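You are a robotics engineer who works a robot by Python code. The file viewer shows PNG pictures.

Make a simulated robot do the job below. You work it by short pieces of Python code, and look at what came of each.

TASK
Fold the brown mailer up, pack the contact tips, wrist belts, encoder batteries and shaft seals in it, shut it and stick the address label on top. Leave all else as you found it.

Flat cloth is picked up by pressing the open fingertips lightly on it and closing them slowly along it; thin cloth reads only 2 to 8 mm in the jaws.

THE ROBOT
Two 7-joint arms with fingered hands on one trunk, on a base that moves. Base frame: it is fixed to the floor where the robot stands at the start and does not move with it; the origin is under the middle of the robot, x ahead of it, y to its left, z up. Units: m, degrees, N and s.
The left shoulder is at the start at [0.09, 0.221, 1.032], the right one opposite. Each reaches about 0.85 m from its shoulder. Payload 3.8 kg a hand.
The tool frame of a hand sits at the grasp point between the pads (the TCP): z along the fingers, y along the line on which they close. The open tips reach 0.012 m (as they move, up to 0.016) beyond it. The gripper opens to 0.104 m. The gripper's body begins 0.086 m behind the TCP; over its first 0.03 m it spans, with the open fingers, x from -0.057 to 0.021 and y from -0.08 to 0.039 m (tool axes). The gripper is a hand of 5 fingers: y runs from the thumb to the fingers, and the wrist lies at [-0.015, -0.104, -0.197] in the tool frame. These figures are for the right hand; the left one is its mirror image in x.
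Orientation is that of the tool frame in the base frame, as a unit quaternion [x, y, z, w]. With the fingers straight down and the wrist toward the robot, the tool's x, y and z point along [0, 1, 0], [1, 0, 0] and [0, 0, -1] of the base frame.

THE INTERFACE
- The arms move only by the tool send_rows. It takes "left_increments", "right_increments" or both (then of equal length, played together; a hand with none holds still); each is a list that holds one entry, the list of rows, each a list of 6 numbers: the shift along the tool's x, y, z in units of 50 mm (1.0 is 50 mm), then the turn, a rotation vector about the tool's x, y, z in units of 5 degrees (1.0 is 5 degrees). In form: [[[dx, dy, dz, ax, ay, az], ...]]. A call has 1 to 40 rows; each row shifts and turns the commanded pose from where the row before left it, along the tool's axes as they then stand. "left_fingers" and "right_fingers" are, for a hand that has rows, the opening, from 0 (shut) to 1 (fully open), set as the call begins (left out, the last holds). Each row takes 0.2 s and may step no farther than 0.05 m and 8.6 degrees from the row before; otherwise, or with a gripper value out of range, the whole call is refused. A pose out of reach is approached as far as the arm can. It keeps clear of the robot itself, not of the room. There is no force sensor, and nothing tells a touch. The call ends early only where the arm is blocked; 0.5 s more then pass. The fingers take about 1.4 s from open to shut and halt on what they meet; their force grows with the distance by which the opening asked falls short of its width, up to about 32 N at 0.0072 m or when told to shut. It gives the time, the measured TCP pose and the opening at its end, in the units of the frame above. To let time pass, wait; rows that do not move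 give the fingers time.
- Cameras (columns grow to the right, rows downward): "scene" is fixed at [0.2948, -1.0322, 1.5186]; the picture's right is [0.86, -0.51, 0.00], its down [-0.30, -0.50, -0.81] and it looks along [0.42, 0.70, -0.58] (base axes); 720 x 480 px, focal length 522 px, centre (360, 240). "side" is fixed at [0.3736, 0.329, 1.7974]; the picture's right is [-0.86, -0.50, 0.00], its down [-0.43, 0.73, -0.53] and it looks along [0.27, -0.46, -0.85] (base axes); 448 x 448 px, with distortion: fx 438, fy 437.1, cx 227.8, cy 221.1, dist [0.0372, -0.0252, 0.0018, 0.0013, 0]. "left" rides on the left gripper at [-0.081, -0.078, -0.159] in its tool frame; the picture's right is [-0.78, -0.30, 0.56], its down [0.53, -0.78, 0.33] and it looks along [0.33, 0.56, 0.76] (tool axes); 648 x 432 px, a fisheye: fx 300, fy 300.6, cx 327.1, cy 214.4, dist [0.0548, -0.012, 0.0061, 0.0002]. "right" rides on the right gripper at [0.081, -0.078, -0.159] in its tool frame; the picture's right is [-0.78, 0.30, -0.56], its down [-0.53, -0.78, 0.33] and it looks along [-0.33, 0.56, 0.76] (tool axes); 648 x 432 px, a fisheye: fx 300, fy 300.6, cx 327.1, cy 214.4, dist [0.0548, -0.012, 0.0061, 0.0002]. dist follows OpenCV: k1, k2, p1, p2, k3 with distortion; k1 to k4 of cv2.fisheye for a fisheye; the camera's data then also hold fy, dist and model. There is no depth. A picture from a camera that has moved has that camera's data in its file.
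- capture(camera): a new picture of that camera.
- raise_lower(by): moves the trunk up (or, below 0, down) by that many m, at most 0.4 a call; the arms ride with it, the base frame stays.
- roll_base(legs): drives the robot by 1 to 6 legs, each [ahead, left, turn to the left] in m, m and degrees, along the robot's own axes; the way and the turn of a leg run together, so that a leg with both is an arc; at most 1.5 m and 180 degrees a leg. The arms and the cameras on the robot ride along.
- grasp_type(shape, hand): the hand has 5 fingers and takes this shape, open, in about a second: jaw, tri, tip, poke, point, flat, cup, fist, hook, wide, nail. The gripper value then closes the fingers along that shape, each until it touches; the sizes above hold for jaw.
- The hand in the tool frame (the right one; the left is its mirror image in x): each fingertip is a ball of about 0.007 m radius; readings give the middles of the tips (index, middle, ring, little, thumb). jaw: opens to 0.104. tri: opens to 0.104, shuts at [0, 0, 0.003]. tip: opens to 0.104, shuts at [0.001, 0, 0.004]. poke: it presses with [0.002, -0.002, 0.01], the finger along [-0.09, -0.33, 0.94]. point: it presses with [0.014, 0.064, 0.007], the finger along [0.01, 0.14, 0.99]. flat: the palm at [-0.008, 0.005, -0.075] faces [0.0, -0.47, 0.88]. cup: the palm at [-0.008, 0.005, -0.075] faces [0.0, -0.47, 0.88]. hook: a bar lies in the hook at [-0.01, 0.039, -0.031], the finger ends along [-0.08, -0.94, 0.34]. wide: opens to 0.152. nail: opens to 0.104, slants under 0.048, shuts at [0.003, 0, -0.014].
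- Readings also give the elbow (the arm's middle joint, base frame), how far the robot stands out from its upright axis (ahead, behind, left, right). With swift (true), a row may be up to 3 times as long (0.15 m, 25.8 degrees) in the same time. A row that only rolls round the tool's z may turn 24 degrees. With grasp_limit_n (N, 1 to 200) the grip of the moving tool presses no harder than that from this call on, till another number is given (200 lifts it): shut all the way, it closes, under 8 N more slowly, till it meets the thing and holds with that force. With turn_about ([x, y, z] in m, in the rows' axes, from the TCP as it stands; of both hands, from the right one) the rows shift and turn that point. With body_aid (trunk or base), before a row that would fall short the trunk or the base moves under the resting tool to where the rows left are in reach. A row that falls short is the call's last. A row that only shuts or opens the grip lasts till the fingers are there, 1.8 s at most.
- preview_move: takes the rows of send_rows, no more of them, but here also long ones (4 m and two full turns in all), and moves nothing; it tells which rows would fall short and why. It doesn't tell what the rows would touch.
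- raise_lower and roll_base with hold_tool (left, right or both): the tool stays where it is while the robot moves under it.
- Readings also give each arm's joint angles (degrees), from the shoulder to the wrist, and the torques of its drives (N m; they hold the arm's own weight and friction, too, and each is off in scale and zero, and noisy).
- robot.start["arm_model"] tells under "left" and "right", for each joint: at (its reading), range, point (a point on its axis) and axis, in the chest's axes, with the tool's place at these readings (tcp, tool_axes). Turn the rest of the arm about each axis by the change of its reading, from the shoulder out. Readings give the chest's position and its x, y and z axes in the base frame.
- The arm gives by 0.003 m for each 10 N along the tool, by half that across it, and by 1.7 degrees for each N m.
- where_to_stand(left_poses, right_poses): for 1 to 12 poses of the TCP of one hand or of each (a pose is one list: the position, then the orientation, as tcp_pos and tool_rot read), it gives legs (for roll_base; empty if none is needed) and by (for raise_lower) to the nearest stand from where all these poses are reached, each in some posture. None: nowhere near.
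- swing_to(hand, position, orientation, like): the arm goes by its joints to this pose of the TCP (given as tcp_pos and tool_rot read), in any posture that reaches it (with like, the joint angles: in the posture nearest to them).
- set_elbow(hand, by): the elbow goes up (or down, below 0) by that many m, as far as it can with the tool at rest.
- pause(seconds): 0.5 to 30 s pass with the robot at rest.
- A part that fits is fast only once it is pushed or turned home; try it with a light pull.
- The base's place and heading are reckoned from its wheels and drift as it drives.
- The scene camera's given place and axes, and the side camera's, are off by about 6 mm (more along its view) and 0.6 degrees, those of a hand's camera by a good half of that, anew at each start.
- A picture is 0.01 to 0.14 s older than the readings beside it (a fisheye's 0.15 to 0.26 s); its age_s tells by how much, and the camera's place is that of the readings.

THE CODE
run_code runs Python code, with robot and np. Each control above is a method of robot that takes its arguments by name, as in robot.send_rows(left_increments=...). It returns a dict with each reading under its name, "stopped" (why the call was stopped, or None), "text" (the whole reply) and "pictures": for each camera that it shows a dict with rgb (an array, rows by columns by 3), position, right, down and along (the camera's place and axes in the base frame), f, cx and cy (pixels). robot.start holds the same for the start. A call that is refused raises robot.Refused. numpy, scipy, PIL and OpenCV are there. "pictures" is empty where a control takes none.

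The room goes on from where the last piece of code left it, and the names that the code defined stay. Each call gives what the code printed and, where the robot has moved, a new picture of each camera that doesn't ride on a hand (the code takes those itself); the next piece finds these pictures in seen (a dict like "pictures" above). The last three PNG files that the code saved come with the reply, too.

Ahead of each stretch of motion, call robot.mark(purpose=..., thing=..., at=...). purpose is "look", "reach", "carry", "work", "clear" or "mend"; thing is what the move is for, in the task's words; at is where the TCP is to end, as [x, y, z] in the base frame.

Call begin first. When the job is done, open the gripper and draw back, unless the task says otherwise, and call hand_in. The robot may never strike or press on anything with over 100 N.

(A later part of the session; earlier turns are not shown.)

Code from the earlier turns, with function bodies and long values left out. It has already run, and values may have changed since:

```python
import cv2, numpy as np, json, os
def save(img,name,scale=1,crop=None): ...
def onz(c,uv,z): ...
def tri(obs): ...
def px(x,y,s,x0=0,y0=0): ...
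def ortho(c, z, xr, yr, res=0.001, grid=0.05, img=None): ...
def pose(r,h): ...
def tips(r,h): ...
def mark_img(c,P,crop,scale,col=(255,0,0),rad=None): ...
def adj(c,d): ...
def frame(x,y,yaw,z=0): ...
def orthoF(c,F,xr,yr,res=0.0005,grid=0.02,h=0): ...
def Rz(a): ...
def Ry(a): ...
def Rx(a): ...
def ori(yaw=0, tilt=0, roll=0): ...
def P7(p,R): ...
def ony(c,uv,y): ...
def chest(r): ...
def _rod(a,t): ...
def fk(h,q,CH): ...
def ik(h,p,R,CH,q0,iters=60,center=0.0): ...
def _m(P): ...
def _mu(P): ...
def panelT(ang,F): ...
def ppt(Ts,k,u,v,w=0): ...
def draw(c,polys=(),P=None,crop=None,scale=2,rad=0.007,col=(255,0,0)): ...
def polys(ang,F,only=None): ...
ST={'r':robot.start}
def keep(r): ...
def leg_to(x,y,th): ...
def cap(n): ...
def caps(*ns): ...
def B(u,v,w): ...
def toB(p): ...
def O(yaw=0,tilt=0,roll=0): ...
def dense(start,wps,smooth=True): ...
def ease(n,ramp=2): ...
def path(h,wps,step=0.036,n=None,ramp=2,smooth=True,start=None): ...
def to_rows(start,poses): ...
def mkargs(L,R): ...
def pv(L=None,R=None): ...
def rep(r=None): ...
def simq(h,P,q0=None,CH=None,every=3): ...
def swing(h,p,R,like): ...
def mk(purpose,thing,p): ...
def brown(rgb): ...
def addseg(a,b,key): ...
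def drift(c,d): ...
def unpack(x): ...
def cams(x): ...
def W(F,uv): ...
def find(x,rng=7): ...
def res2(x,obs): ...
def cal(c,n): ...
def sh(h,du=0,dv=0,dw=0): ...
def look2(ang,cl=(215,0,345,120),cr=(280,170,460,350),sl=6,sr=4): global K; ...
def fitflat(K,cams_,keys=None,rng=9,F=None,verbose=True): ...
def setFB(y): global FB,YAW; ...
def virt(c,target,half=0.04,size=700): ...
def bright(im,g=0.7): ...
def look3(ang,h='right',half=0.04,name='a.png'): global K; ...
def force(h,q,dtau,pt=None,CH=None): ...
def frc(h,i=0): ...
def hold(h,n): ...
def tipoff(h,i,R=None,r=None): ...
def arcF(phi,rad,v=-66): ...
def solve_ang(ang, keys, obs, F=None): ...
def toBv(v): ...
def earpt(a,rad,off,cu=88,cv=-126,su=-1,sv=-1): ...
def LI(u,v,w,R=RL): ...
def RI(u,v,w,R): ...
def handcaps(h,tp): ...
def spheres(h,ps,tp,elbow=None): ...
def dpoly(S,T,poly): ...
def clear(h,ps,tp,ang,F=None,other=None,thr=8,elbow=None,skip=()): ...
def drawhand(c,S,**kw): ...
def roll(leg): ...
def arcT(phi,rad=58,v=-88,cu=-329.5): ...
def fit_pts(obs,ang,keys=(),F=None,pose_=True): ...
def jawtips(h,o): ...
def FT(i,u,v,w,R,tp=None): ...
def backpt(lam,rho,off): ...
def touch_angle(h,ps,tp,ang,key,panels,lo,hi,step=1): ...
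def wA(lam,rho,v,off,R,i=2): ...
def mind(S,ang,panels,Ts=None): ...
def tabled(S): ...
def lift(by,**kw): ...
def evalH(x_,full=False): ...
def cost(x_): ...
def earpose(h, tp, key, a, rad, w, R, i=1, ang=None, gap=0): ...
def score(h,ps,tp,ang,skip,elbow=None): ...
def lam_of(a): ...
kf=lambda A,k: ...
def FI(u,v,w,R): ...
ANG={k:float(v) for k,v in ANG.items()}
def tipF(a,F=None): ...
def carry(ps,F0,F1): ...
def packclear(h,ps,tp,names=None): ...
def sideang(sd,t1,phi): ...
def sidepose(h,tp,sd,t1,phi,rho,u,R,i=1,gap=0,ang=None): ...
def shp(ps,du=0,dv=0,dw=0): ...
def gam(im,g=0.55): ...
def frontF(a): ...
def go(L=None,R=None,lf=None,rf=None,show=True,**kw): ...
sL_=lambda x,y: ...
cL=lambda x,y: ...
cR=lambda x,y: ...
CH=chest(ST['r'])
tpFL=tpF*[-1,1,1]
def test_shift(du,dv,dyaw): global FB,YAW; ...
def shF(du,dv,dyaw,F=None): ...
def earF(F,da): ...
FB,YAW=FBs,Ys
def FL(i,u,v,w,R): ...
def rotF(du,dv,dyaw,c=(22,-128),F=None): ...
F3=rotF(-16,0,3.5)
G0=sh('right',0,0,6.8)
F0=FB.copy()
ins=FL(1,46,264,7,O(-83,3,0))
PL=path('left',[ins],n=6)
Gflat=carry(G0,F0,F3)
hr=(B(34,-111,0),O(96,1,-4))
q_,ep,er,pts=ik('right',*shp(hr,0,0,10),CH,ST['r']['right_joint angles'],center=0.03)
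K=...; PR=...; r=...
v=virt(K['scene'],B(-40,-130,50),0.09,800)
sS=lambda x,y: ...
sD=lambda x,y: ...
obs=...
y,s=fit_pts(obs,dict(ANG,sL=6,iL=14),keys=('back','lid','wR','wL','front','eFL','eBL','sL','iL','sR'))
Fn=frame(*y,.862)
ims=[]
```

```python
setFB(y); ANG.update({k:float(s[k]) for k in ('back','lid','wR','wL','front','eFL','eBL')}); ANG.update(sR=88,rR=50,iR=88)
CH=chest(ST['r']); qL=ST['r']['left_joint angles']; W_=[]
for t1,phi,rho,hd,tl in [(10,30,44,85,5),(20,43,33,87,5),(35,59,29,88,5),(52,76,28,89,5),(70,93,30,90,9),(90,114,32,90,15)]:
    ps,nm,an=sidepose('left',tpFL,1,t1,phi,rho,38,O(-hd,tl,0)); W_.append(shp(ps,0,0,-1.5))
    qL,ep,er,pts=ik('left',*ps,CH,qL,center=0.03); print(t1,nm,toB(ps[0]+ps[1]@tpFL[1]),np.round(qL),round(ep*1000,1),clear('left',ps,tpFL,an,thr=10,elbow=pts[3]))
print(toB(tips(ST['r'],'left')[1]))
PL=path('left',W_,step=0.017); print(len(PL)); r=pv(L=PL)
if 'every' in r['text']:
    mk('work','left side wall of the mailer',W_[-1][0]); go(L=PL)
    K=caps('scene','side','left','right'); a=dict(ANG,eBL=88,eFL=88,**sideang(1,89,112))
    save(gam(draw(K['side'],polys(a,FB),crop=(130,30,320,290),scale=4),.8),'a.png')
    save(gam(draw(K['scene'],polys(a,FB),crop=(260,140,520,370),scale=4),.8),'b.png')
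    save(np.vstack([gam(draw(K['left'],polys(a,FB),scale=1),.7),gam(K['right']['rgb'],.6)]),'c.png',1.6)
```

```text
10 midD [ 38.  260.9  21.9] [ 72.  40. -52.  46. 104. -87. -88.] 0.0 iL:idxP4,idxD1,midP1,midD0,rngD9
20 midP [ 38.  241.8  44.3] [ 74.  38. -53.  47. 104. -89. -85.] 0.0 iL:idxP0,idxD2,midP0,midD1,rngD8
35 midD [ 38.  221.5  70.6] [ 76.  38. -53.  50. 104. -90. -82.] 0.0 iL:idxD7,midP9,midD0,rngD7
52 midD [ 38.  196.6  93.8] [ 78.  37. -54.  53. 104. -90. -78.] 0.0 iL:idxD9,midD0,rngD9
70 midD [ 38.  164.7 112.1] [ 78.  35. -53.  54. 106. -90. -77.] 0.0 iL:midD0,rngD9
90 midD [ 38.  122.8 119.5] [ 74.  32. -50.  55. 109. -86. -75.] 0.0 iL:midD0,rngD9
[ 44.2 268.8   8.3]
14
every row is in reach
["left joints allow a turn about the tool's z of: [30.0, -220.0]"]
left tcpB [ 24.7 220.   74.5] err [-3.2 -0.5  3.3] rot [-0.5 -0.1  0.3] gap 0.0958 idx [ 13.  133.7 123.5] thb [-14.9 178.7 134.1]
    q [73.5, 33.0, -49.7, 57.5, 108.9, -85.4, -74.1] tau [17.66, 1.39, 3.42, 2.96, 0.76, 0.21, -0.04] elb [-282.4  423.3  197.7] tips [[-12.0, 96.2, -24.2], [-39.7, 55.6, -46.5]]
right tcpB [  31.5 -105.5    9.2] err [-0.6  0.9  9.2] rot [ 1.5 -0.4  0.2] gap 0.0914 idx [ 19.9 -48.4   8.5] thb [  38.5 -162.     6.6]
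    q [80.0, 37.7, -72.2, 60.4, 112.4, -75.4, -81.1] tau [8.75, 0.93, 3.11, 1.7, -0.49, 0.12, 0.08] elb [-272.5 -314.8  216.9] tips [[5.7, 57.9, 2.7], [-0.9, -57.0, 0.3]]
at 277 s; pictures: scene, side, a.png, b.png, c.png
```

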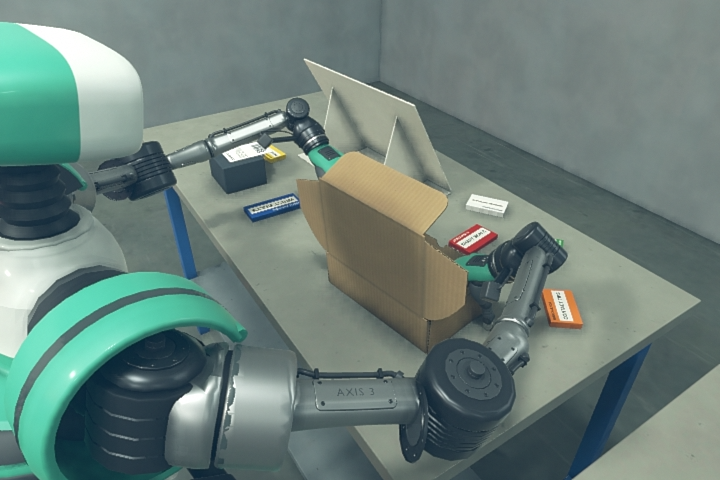

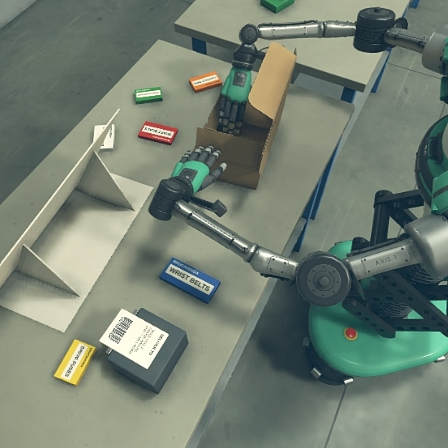

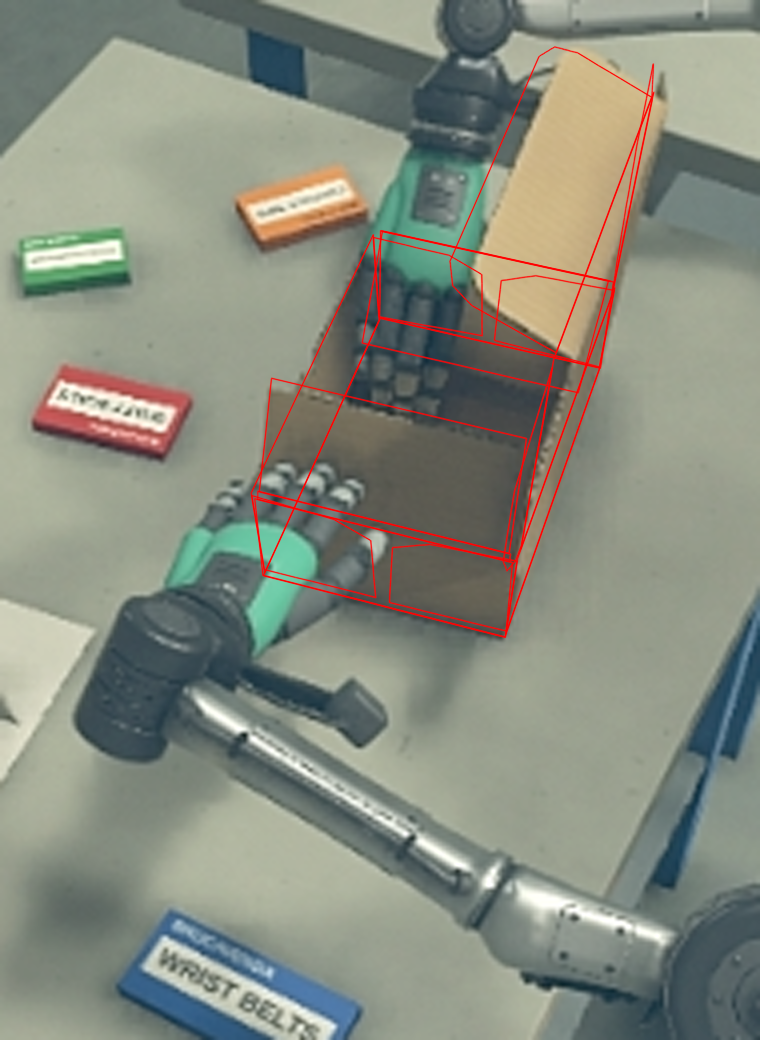

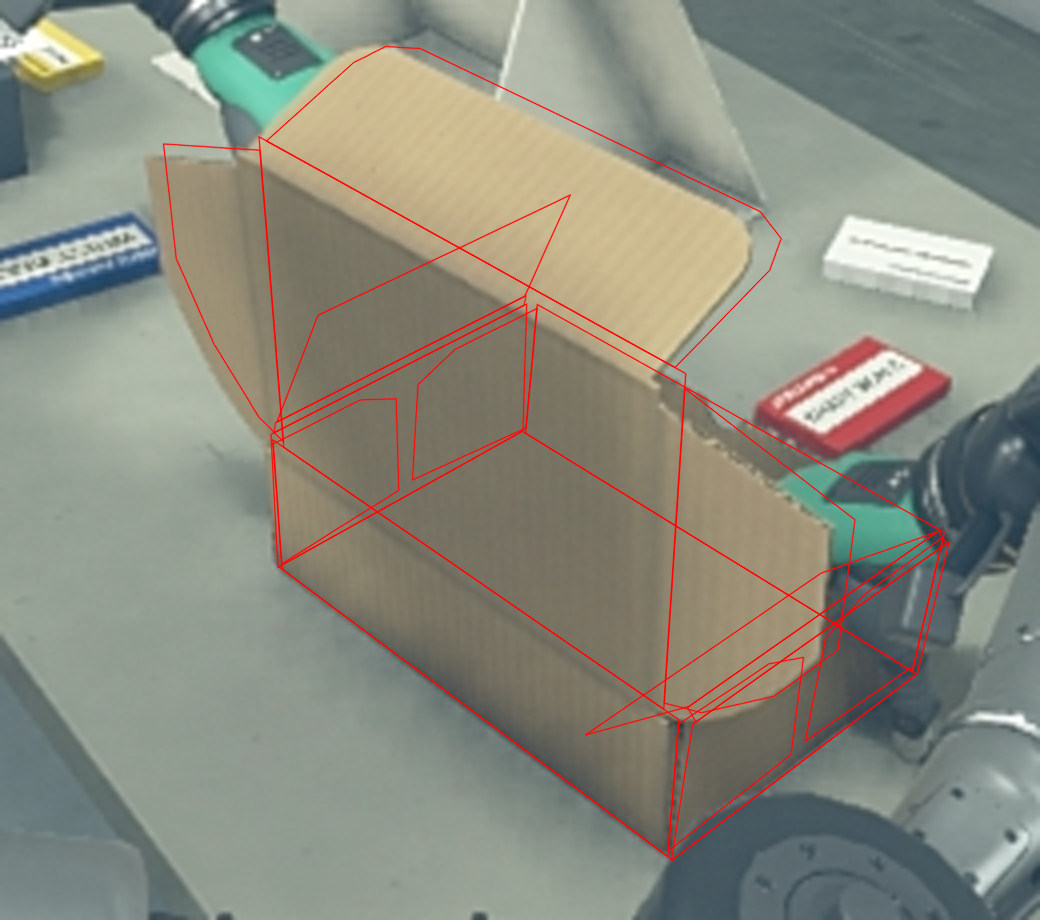

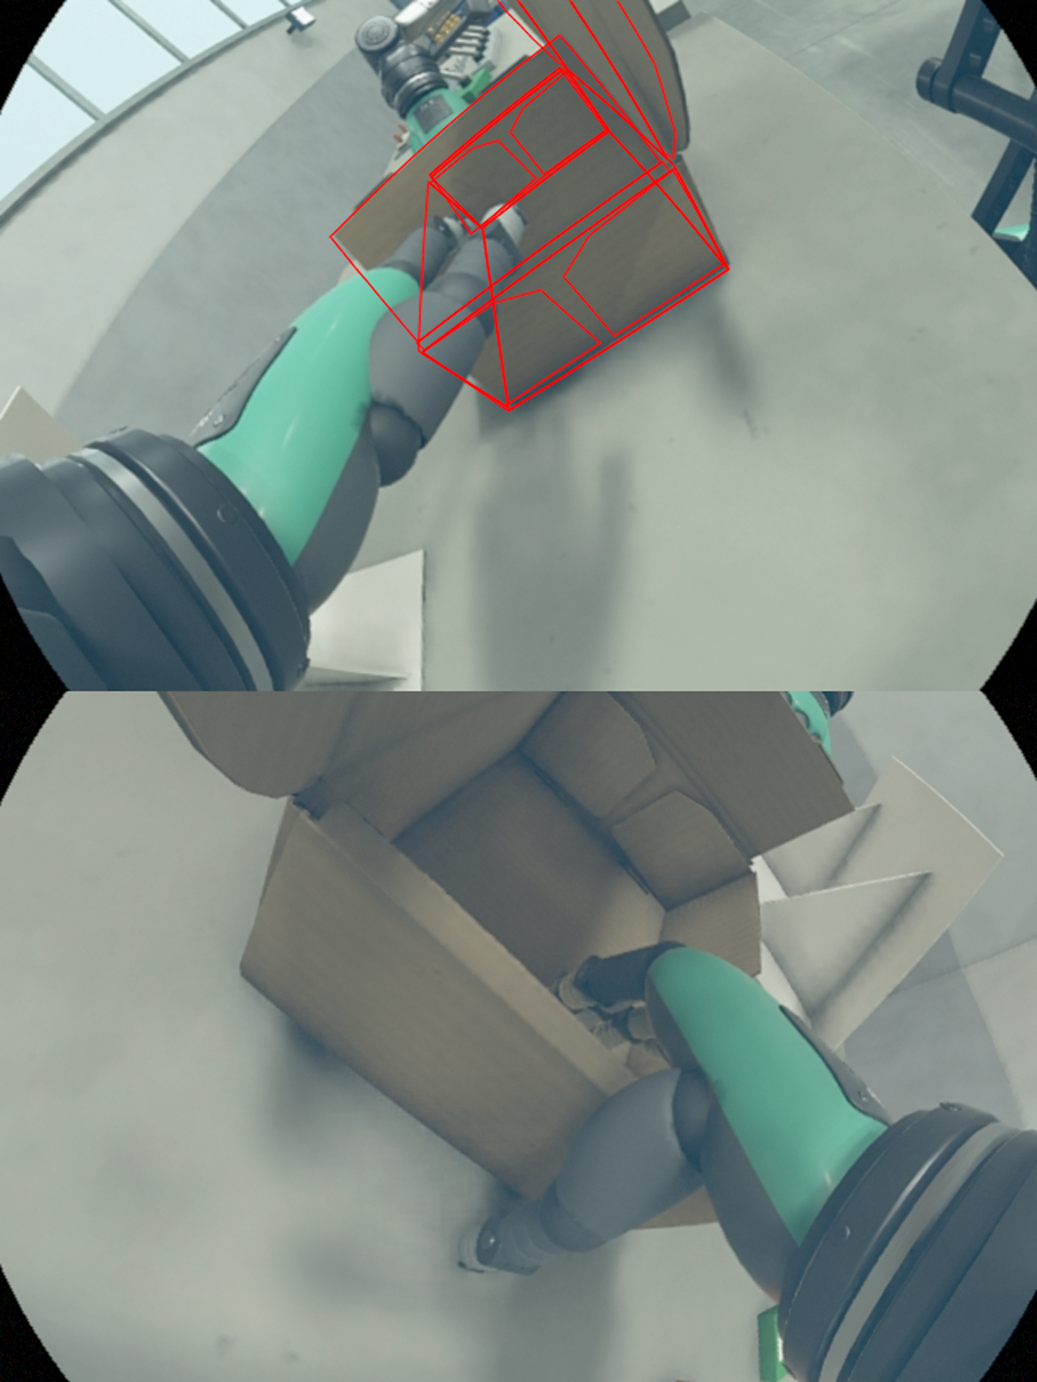

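```python
v=virt(K['right'],B(0,126,65),0.10,1000); save(gam(v['rgb'],.5),'a.png')
obs=[(K['side'],'lid',-329.5,118,sD(573,363)),(K['side'],'lid',-329.5,-118,sD(668,102)),(K['side'],'iL',80,293,sD(272,392)),
(K['scene'],'lid',-329.5,-118,sS(656,384)),(K['scene'],'back',-164.5,-126,sS(668,718)),(K['scene'],'wR',-298,-188,sS(831,528)),(K['scene'],'wL',-298,188,sS(146,158)),(K['scene'],'base',-84.5,126,sS(277,565)),(K['scene'],'base',-84.5,-126,sS(668,853)),(K['scene'],'back',-164.5,126,sS(267,441)),
(K['right'],'sR',-85,-128.5,cR(241,970)),(K['right'],'sR',-85,-208.5,cR(300,812)),(K['right'],'back',-164.5,-126,cR(291,797)),(K['right'],'front',164.5,126,cR(757,873)),(K['left'],'sL',85,128.5,cL(508,410)),(K['left'],'sL',-85,128.5,cL(730,266)),(K['left'],'back',-164.5,126,cL(681,154)),(K['left'],'iL',80,293,cL(337,232))]
y,s=fit_pts(obs,dict(ANG,sL=89,iL=20,rL=0),keys=('back','lid','wR','wL','front','sL','iL','sR')); print(toB(np.r_[y[:2],.862]))
a=dict(ANG,eBL=88,eFL=88,rL=0); a.update(s)
save(gam(draw(v,polys(a,frame(*y,.862),only=['eBL','eFL','sL','rL']),scale=1),.5),'b.png')
v2=virt(K['right'],B(-70,-122,75),0.035,800); save(gam(v2['rgb'],.5),'c.png')
```

```text
[ 0.7568 -0.4155 12.951  85.9524 -1.7495  7.3759  1.26   80.9869 88.5745 28.4295 89.5004] [ 1.7  0.3  0.9 -1.7  0.9 -3.4  2.4  1.2  2.3  1.2  1.8  1.6 -0.5 -1.1  0.6  1.6  0.7  0.6 -0.5  1.  -0.9  0.1  0.3  0.4  1.3 -2.9  0.4 -0.2  1.7  0.3  0.5
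 -0.  -0.4  2.3 -0.4  1.9]
[-0.4  0.4  0. ]
at 277 s; pictures: a.png, b.png, c.png
```

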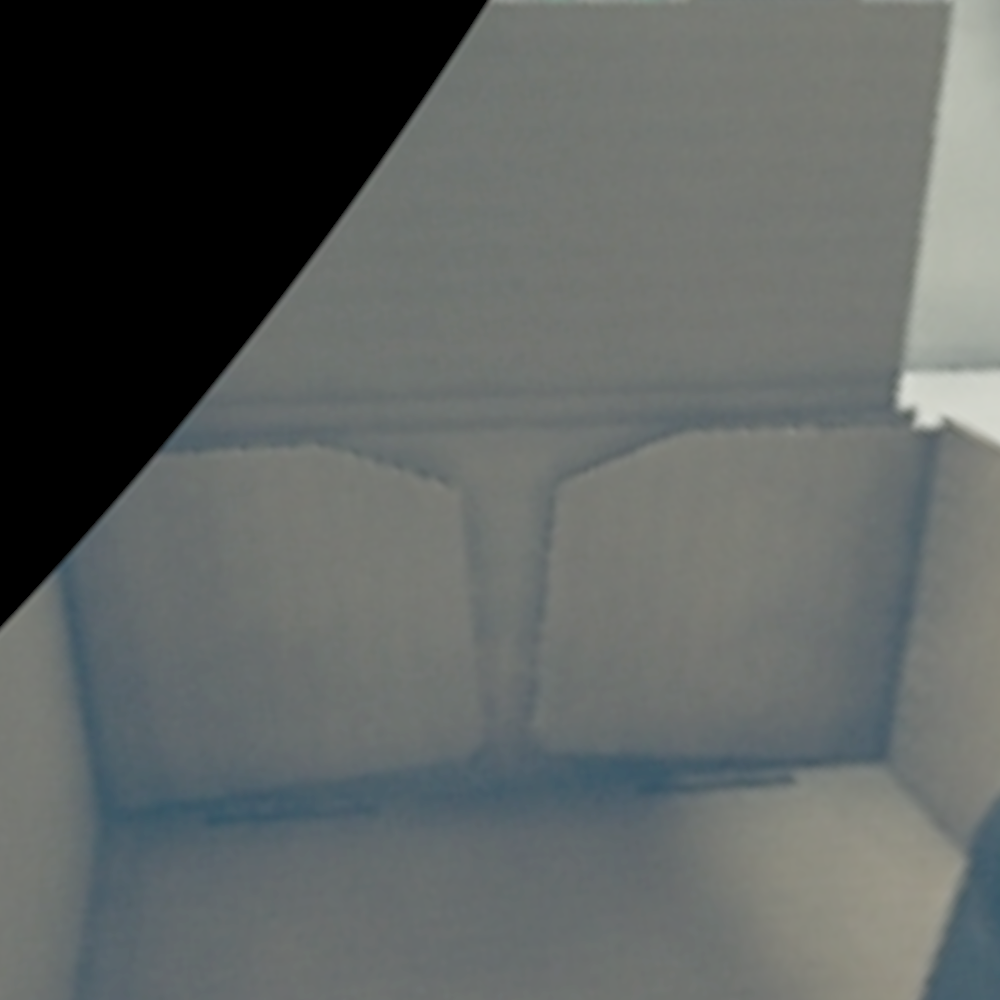

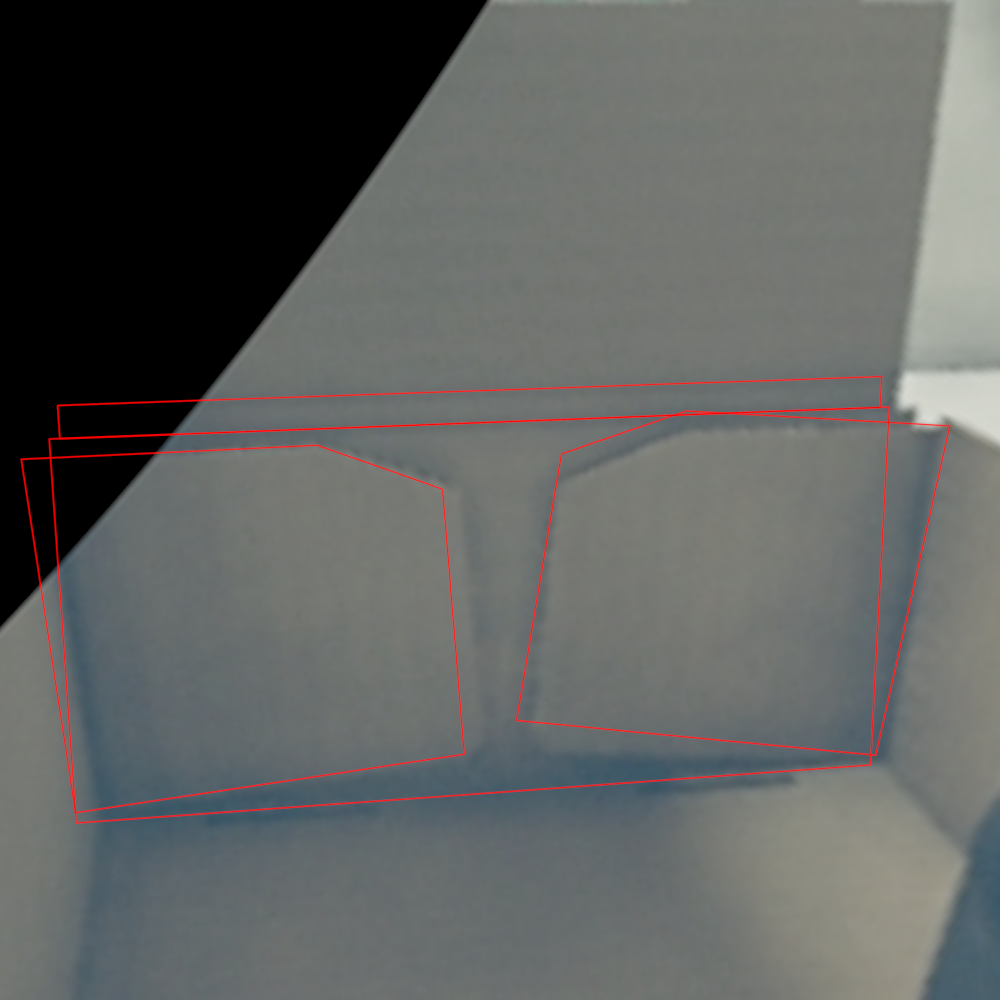

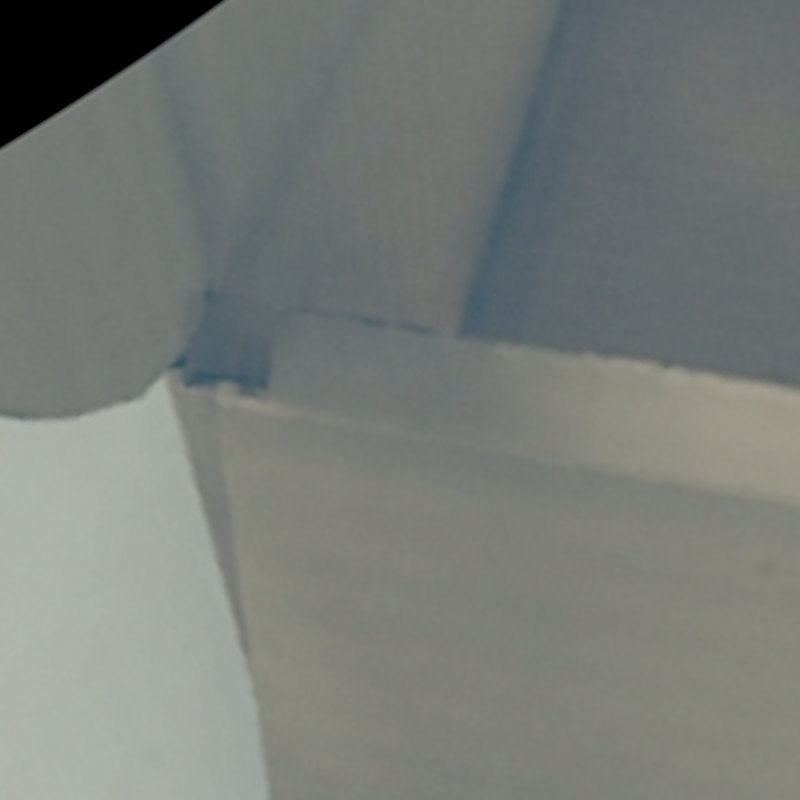

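```python
setFB([0.757,-0.4155,12.6]); ANG.update(back=85,lid=-1,front=86,eFL=90,eBL=90,wL=0,wR=8)
tpJL=jawtips('left',0.58); hr=pose(ST['r'],'right'); WJ=[]; qL=ST['r']['left_joint angles']
for (t1,phi,rho,hd,tl),dv in zip([(78,90,35,89,30),(88,112,44,88,42),(90,135,47,88,44),(90,155,49,89,38),(90,180,53,90,25),(90,200,56,91,14),(90,213,60,92,6)],[0,0,1,2,2,2,3]):
    ps,nm,an=sidepose('left',tpJL,1,t1,phi,rho,36,O(-hd,tl,0)); WJ.append(shp(ps,2,-dv,-2))
    qL,ep,er,pts=ik('left',*ps,CH,qL,center=0.03); print(phi,toB(ps[0]),'thb',toB(ps[0]+ps[1]@tpJL[4]),np.round(qL),round(ep*1000,1),clear('left',ps,tpJL,an,thr=14,elbow=pts[3],other=(hr,jawtips('right',1)),skip=('iL',)))
PL=path('left',WJ,step=0.021); print(len(PL)); r=pv(L=PL)
if 'every' in r['text']:
    mk('work','left side wall of the mailer (roll over)',WJ[-1][0])
    keep(robot.grasp_type(shape='jaw',hand='left'))
    r=go(L=PL,lf=0.58,grasp_limit_n=200); print((np.array(r['left_fingertips'])*1000).round(1).tolist())
    K=caps('scene','side','left','right'); a=dict(ANG,**sideang(1,90,213))
    v=virt(K['right'],B(0,110,55),0.11,900); save(gam(v['rgb'],.5),'a.png')
    save(gam(draw(K['left'],polys(a,FB,only=['sL','rL','iL','front','back']),scale=2),.6),'b.png')
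```

```text
90 [ 24.4 191.3 108. ] thb [ 23.8 221.1  83.4] [ 69.  32. -41.  59. 117. -83. -74.] 0.0 
112 [ 23.9 155.  111.7] thb [ 23.  179.1  81.5] [ 62.  28. -34.  60. 120. -80. -77.] 0.0 
135 [ 23.9 131.3 105.8] thb [ 23.1 154.4  74.8] [ 60.  24. -32.  60. 118. -78. -77.] 0.0 
155 [ 24.4 118.6  98.1] thb [ 23.9 144.7  69.7] [ 62.  23. -34.  60. 113. -79. -75.] 0.0 eFL:thb9 sL:thb6 rL:thb10
180 [ 25.  107.9  85.5] thb [ 25.  139.8  63.7] [ 68.  22. -41.  61. 104. -79. -69.] 0.0 eFL:thb4 sL:thb1 rL:thb8
200 [ 25.7 105.5  72.2] thb [ 26.3 140.9  56.8] [ 72.  21. -48.  60.  98. -81. -65.] 0.0 eFL:thb5 sL:thb2 rL:thb8
213 [ 26.3 105.4  62.4] thb [ 27.6 142.7  52.1] [ 76.  19. -53.  58.  94. -82. -63.] 0.0 eFL:thb7 sL:thb4 rL:thb7
20
every row is in reach
["left joints allow a turn about the tool's z of: [30.0, -190.0]"]
left tcpB [ 26.2 101.8  63.4] err [-2.1 -0.6  3. ] rot [-0.3  0.2  0.4] gap 0.0613 idx [19.  63.8 63.9] thb [ 27.3 139.3  55.4]
    q [79.3, 21.2, -60.2, 58.9, 101.1, -78.3, -62.3] tau [17.2, 1.33, 3.7, 1.85, 0.17, 0.28, -0.07] elb [-245.9  367.3  208.4] tips [[-6.2, 38.0, 3.7], [0.0, -38.1, 3.8]]
right tcpB [  31.  -106.3    9. ] err [-0.5  0.7  9. ] rot [ 1.2 -0.5  0.2] gap 0.0913 idx [ 19.8 -49.2   8. ] thb [  36.5 -162.4    5.9]
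    q [80.2, 37.8, -72.2, 60.7, 112.2, -75.4, -80.7] tau [8.65, 1.48, 3.02, 1.92, -0.49, -0.01, 0.05] elb [-271.3 -314.9  220.4] tips [[5.7, 57.9, 2.7], [0.1, -56.4, 1.0]]
[[-6.2, 38.0, 3.7], [11.1, 38.0, 4.3], [28.3, 37.9, -0.1], [43.4, 38.6, -11.6], [0.0, -38.1, 3.8]]
at 286 s; pictures: scene, side, a.png, b.png
```

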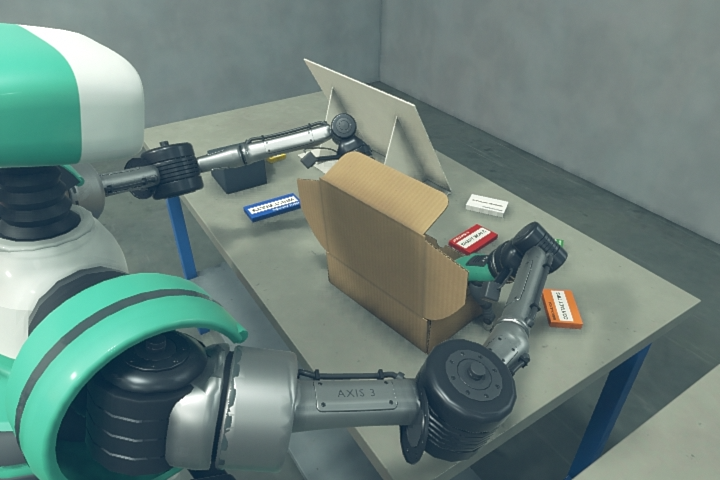

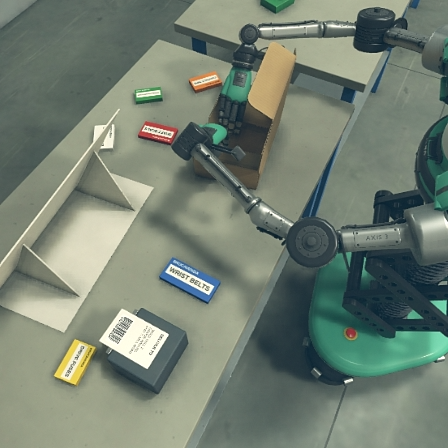

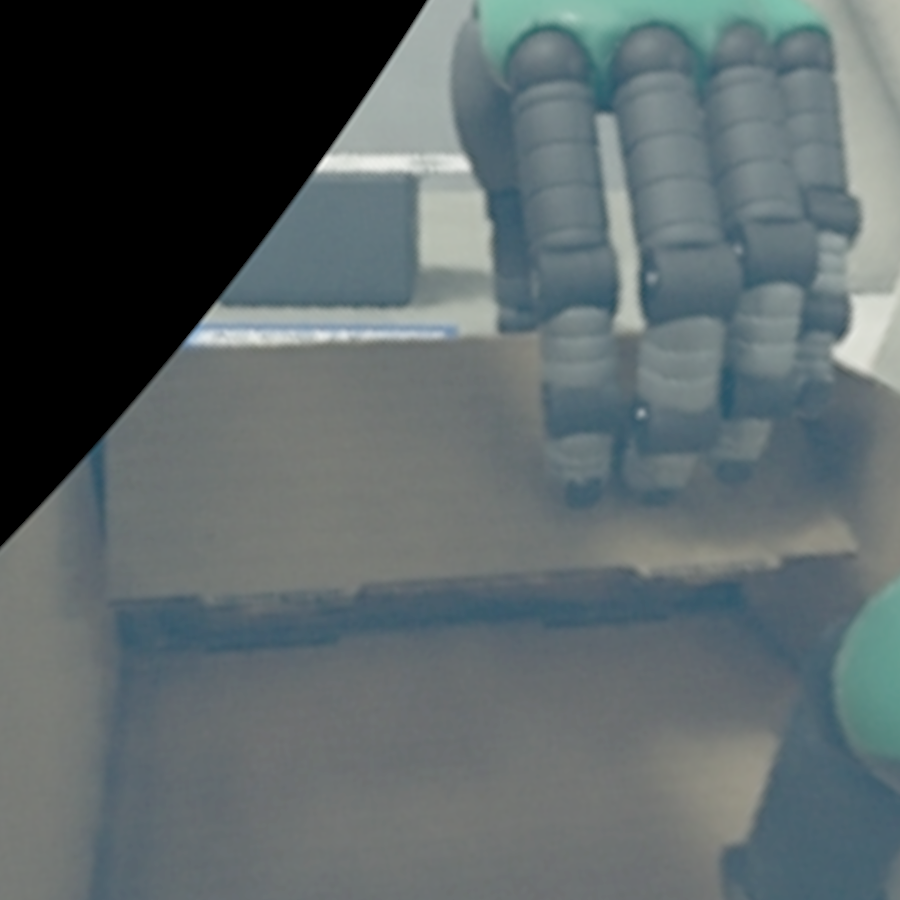

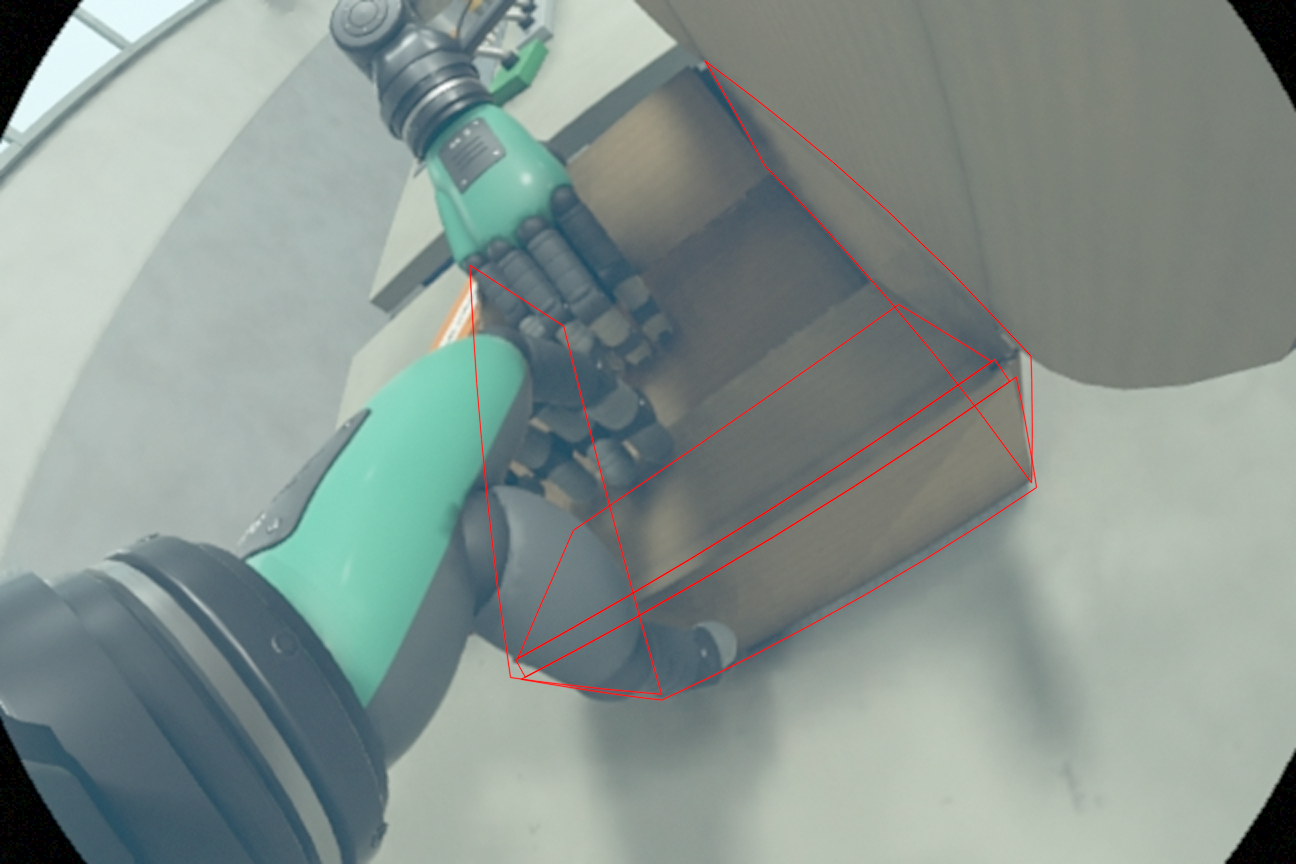

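```python
E_=(B(27,122,33),O(-92,2,0))
PL=path('left',[(B(27,110,46),O(-92,4,0)),E_],n=9,ramp=1)
mk('work','left side wall of the mailer (lock it)',E_[0]); r=go(L=PL,lf=0.08); print(r['clock'],(np.array(r['left_fingertips'])*1000).round(1).tolist())
K=caps('scene','side','left','right'); a=dict(ANG,**sideang(1,90,270))
v=virt(K['right'],B(0,120,45),0.10,1000); save(gam(v['rgb'],.5),'a.png')
v=virt(K['left'],B(-45,120,65),0.07,900); save(gam(v['rgb'],.5),'b.png')
```

```text
["left joints allow a turn about the tool's z of: [30.0, -200.0]"]
left tcpB [ 23.8 120.6  37.4] err [-3.2 -1.4  4.4] rot [-0.3 -0.1  0.3] gap 0.0325 idx [17.8 97.6 34.6] thb [ 23.2 133.9  36.3]
    q [77.9, 22.6, -61.7, 59.8, 98.4, -78.2, -63.1] tau [17.09, 3.43, 3.64, 0.47, -0.53, -0.32, -0.17] elb [-252.5  372.7  201.3] tips [[-5.3, 23.1, 3.7], [-1.0, -13.3, 0.6]]
right tcpB [  30.8 -106.4    9.2] err [-0.6  0.6  9.2] rot [ 1.3 -0.4  0.1] gap 0.0913 idx [ 19.8 -49.2   8.4] thb [  35.5 -163.3    4.8]
    q [80.2, 37.8, -72.2, 60.7, 112.3, -75.4, -80.8] tau [9.19, 1.24, 2.47, 1.41, -0.82, -0.16, 0.11] elb [-271.3 -314.9  220.4] tips [[5.7, 57.9, 2.7], [1.0, -57.2, 2.0]]
288.2 [[-5.3, 23.1, 3.7], [11.3, 25.4, 3.3], [28.3, 25.3, 0.4], [43.3, 22.0, -11.9], [-1.0, -13.3, 0.6]]
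at 289 s; pictures: scene, side, a.png, b.png
```

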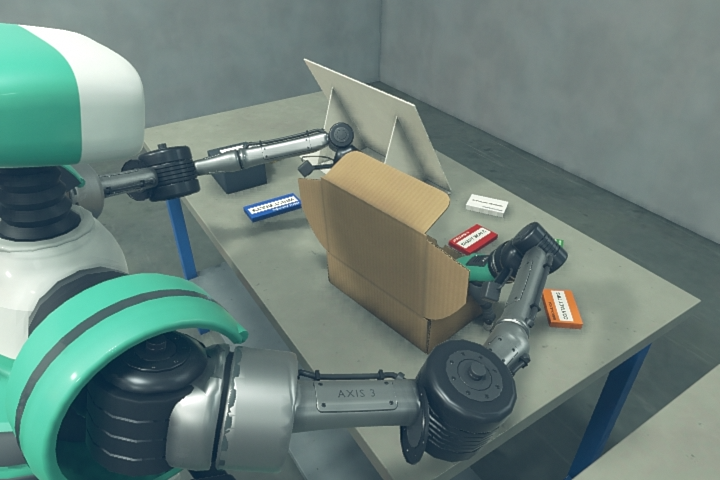

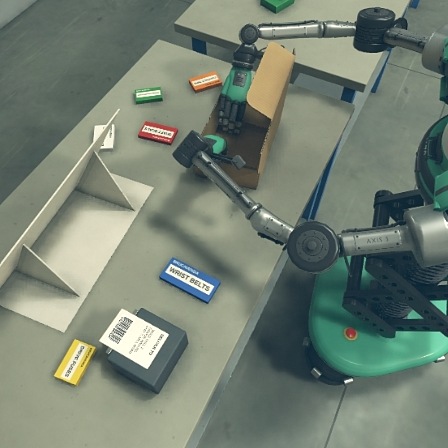

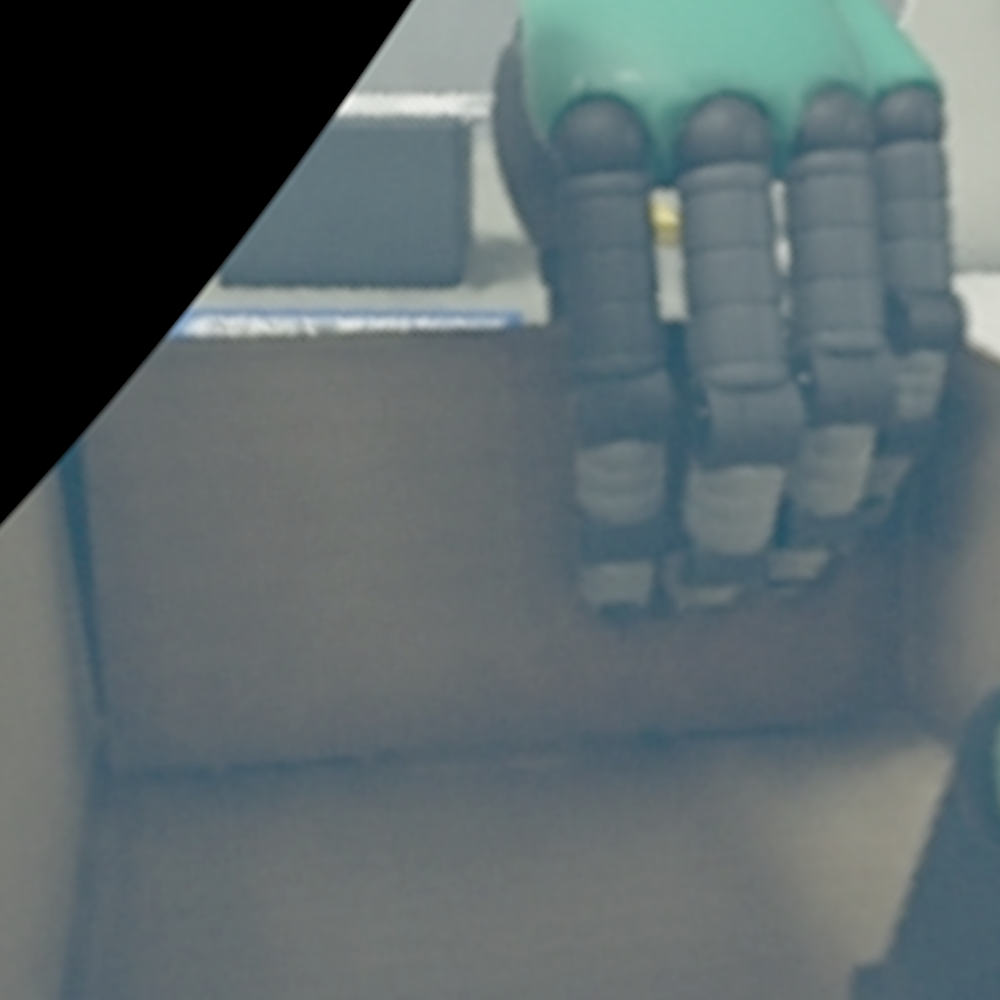

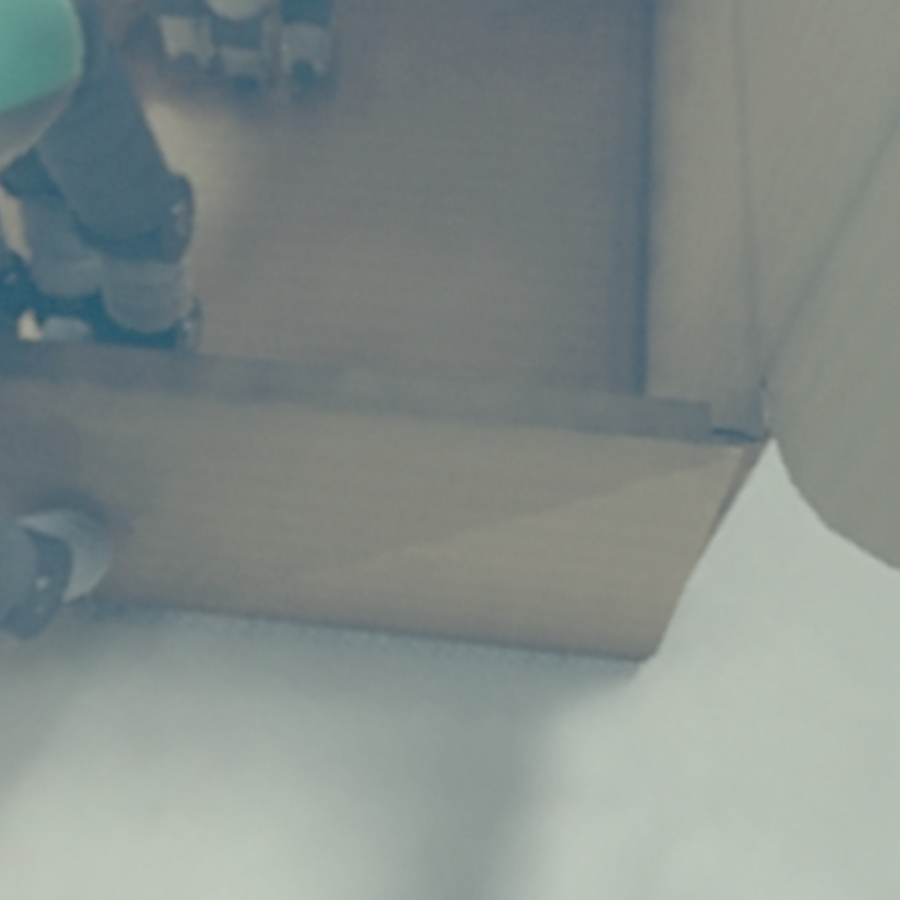

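```python
E_=(B(27,124,33),O(-92,2,0))
r=go(L=[E_]*3,lf=0.0); print(r['clock'],(np.array(r['left_fingertips'])*1000).round(1).tolist())
K=caps('scene','side','left','right')
v=virt(K['right'],B(0,120,45),0.10,1000); save(gam(v['rgb'],.5),'a.png')
v=virt(K['left'],B(-45,120,65),0.07,900); save(gam(v['rgb'],.5),'b.png')
```

```text
["left joints allow a turn about the tool's z of: [30.0, -200.0]"]
left tcpB [ 23.9 122.5  37.7] err [-3.1 -1.5  4.7] rot [-0.6  0.2 -0. ] gap 0.0217 idx [ 19.5 102.2  34.4] thb [ 24.5 132.4  37.6]
    q [77.9, 22.7, -61.5, 59.5, 98.7, -78.7, -63.5] tau [16.55, 3.74, 3.01, 0.11, -0.76, -0.34, -0.04] elb [-249.7  372.7  201.8] tips [[-3.7, 20.3, 4.2], [0.2, -9.9, -0.4]]
right tcpB [  31.  -106.1    8.9] err [-0.5  0.9  8.9] rot [ 1.3 -0.4  0.1] gap 0.0913 idx [ 19.9 -48.9   8.1] thb [  35.3 -163.     5.4]
    q [80.2, 37.7, -72.3, 60.7, 112.1, -75.3, -80.7] tau [8.93, 1.48, 2.9, 1.68, -0.55, -0.14, 0.06] elb [-273.  -314.4  217. ] tips [[5.7, 57.9, 2.7], [1.3, -57.1, 1.1]]
291.7 [[-3.7, 20.3, 4.2], [12.4, 19.7, 3.2], [27.7, 18.4, -0.1], [42.8, 16.6, -12.7], [0.2, -9.9, -0.4]]
at 293 s; pictures: scene, side, a.png, b.png
```

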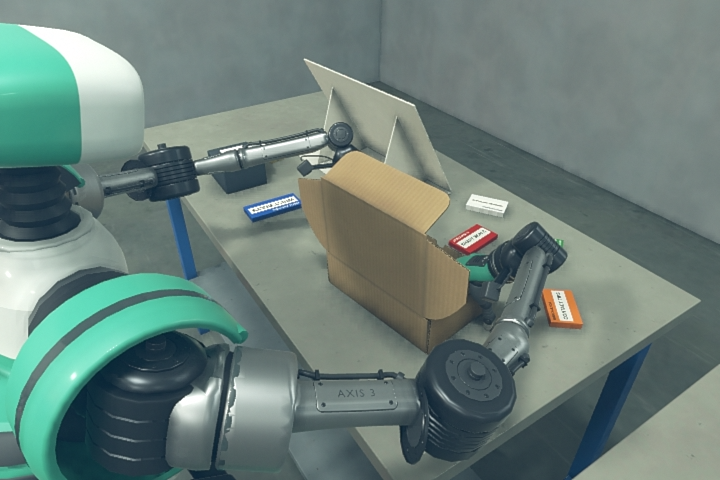

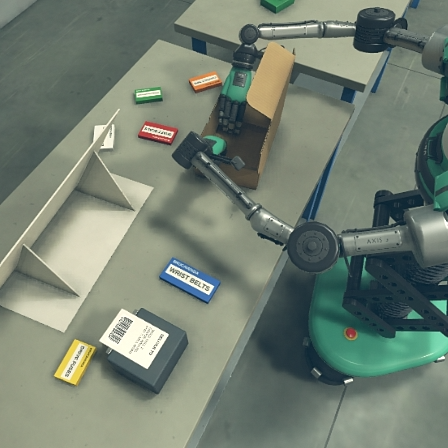

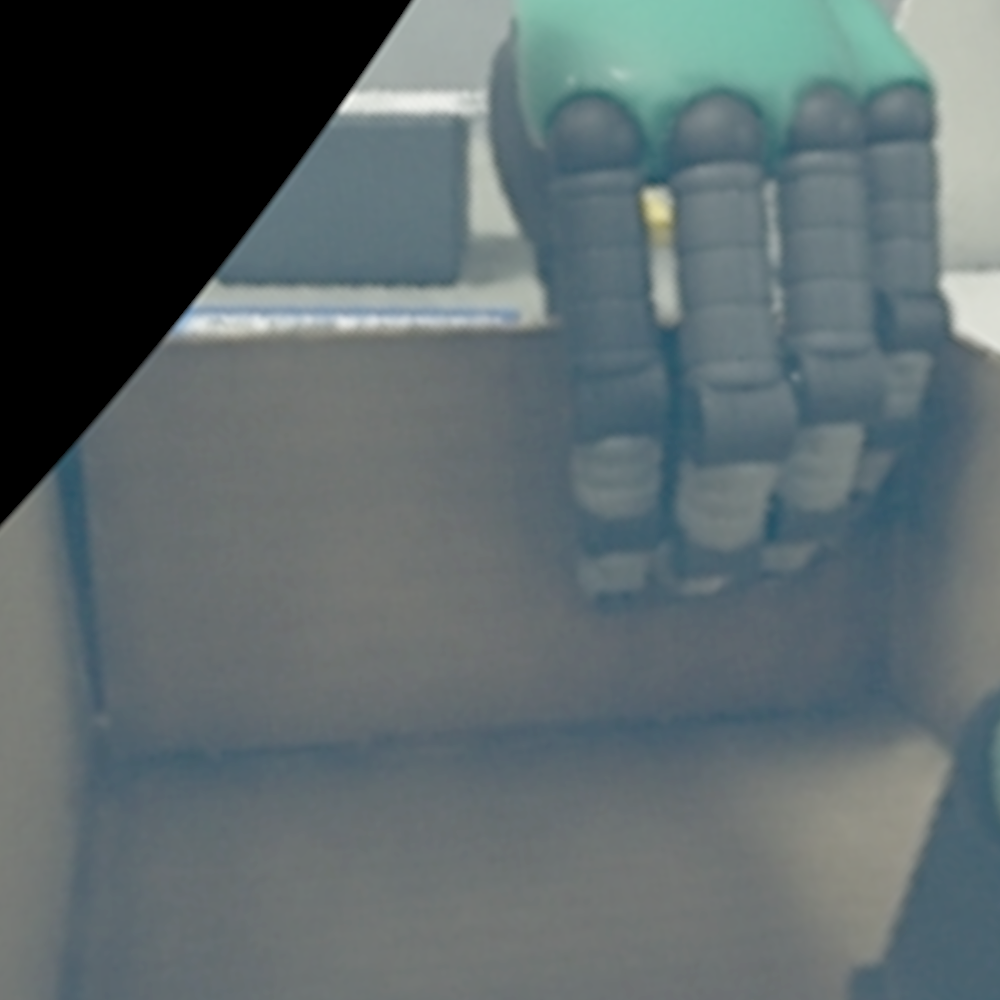

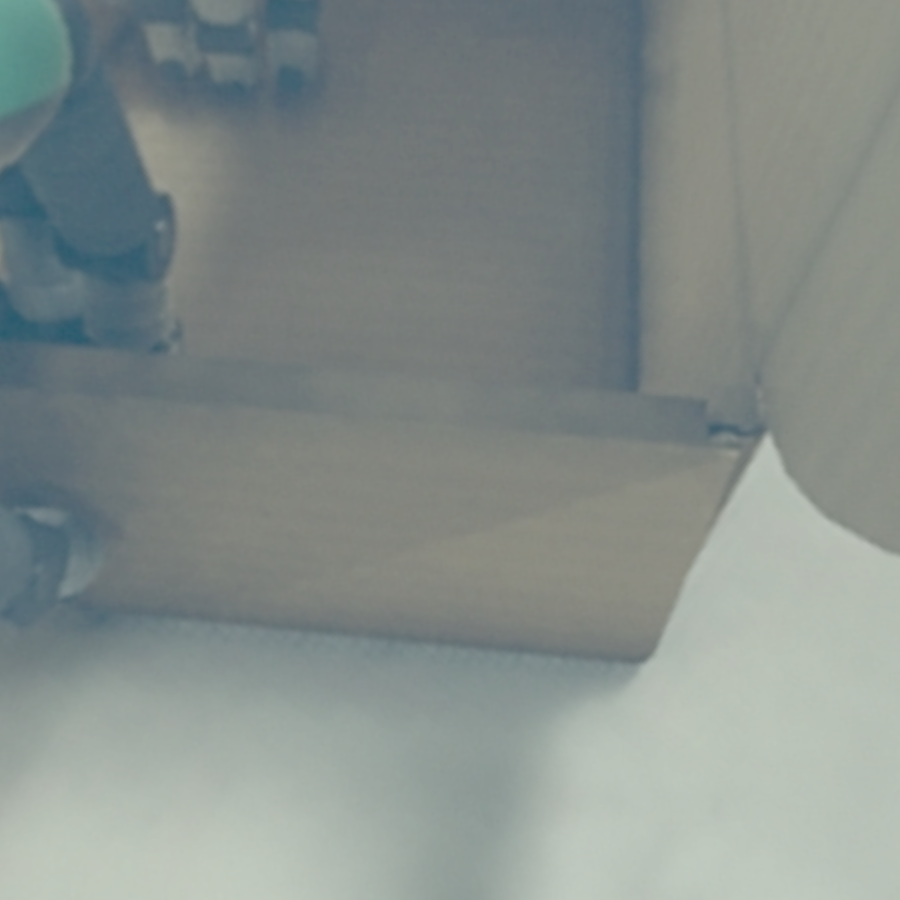

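```python
E_=(B(26,126,37),O(-92,2,0))
r=go(L=path('left',[E_],n=3)+[E_]*2); print(r['clock'],(np.array(r['left_fingertips'])*1000).round(1).tolist())
K=caps('scene','side','left','right')
v=virt(K['right'],B(0,120,45),0.10,1000); save(gam(v['rgb'],.5),'a.png')
v=virt(K['left'],B(-45,120,65),0.07,900); save(gam(v['rgb'],.5),'b.png')
```

```text
["left joints allow a turn about the tool's z of: [30.0, -200.0]"]
left tcpB [ 23.3 125.6  38.3] err [-2.7 -0.4  1.3] rot [-0.1  0.5  0.1] gap 0.0117 idx [ 21.7 112.6  36.1] thb [ 24.2 130.6  37.5]
    q [78.0, 23.0, -61.5, 59.7, 98.5, -79.1, -63.2] tau [21.56, 0.54, 5.65, 2.06, 0.69, 0.62, -0.06] elb [-256.9  376.6  201.3] tips [[-1.1, 13.0, 2.7], [0.8, -5.0, 0.6]]
right tcpB [  31.4 -105.8    9. ] err [-0.1  1.2  9. ] rot [ 1.5 -0.4  0.1] gap 0.0903 idx [ 20.3 -48.6   8.3] thb [  35.7 -162.6    5.4]
    q [80.2, 37.7, -72.2, 60.7, 112.3, -75.4, -80.8] tau [8.9, 1.05, 2.63, 1.82, -0.7, -0.01, 0.13] elb [-272.2 -313.   216. ] tips [[5.7, 57.9, 2.7], [1.3, -57.1, 1.1]]
295.9 [[-1.1, 13.0, 2.7], [12.2, 13.8, 3.7], [27.2, 13.5, -1.1], [42.9, 13.6, -12.1], [0.8, -5.0, 0.6]]
at 297 s; pictures: scene, side, a.png, b.png
```

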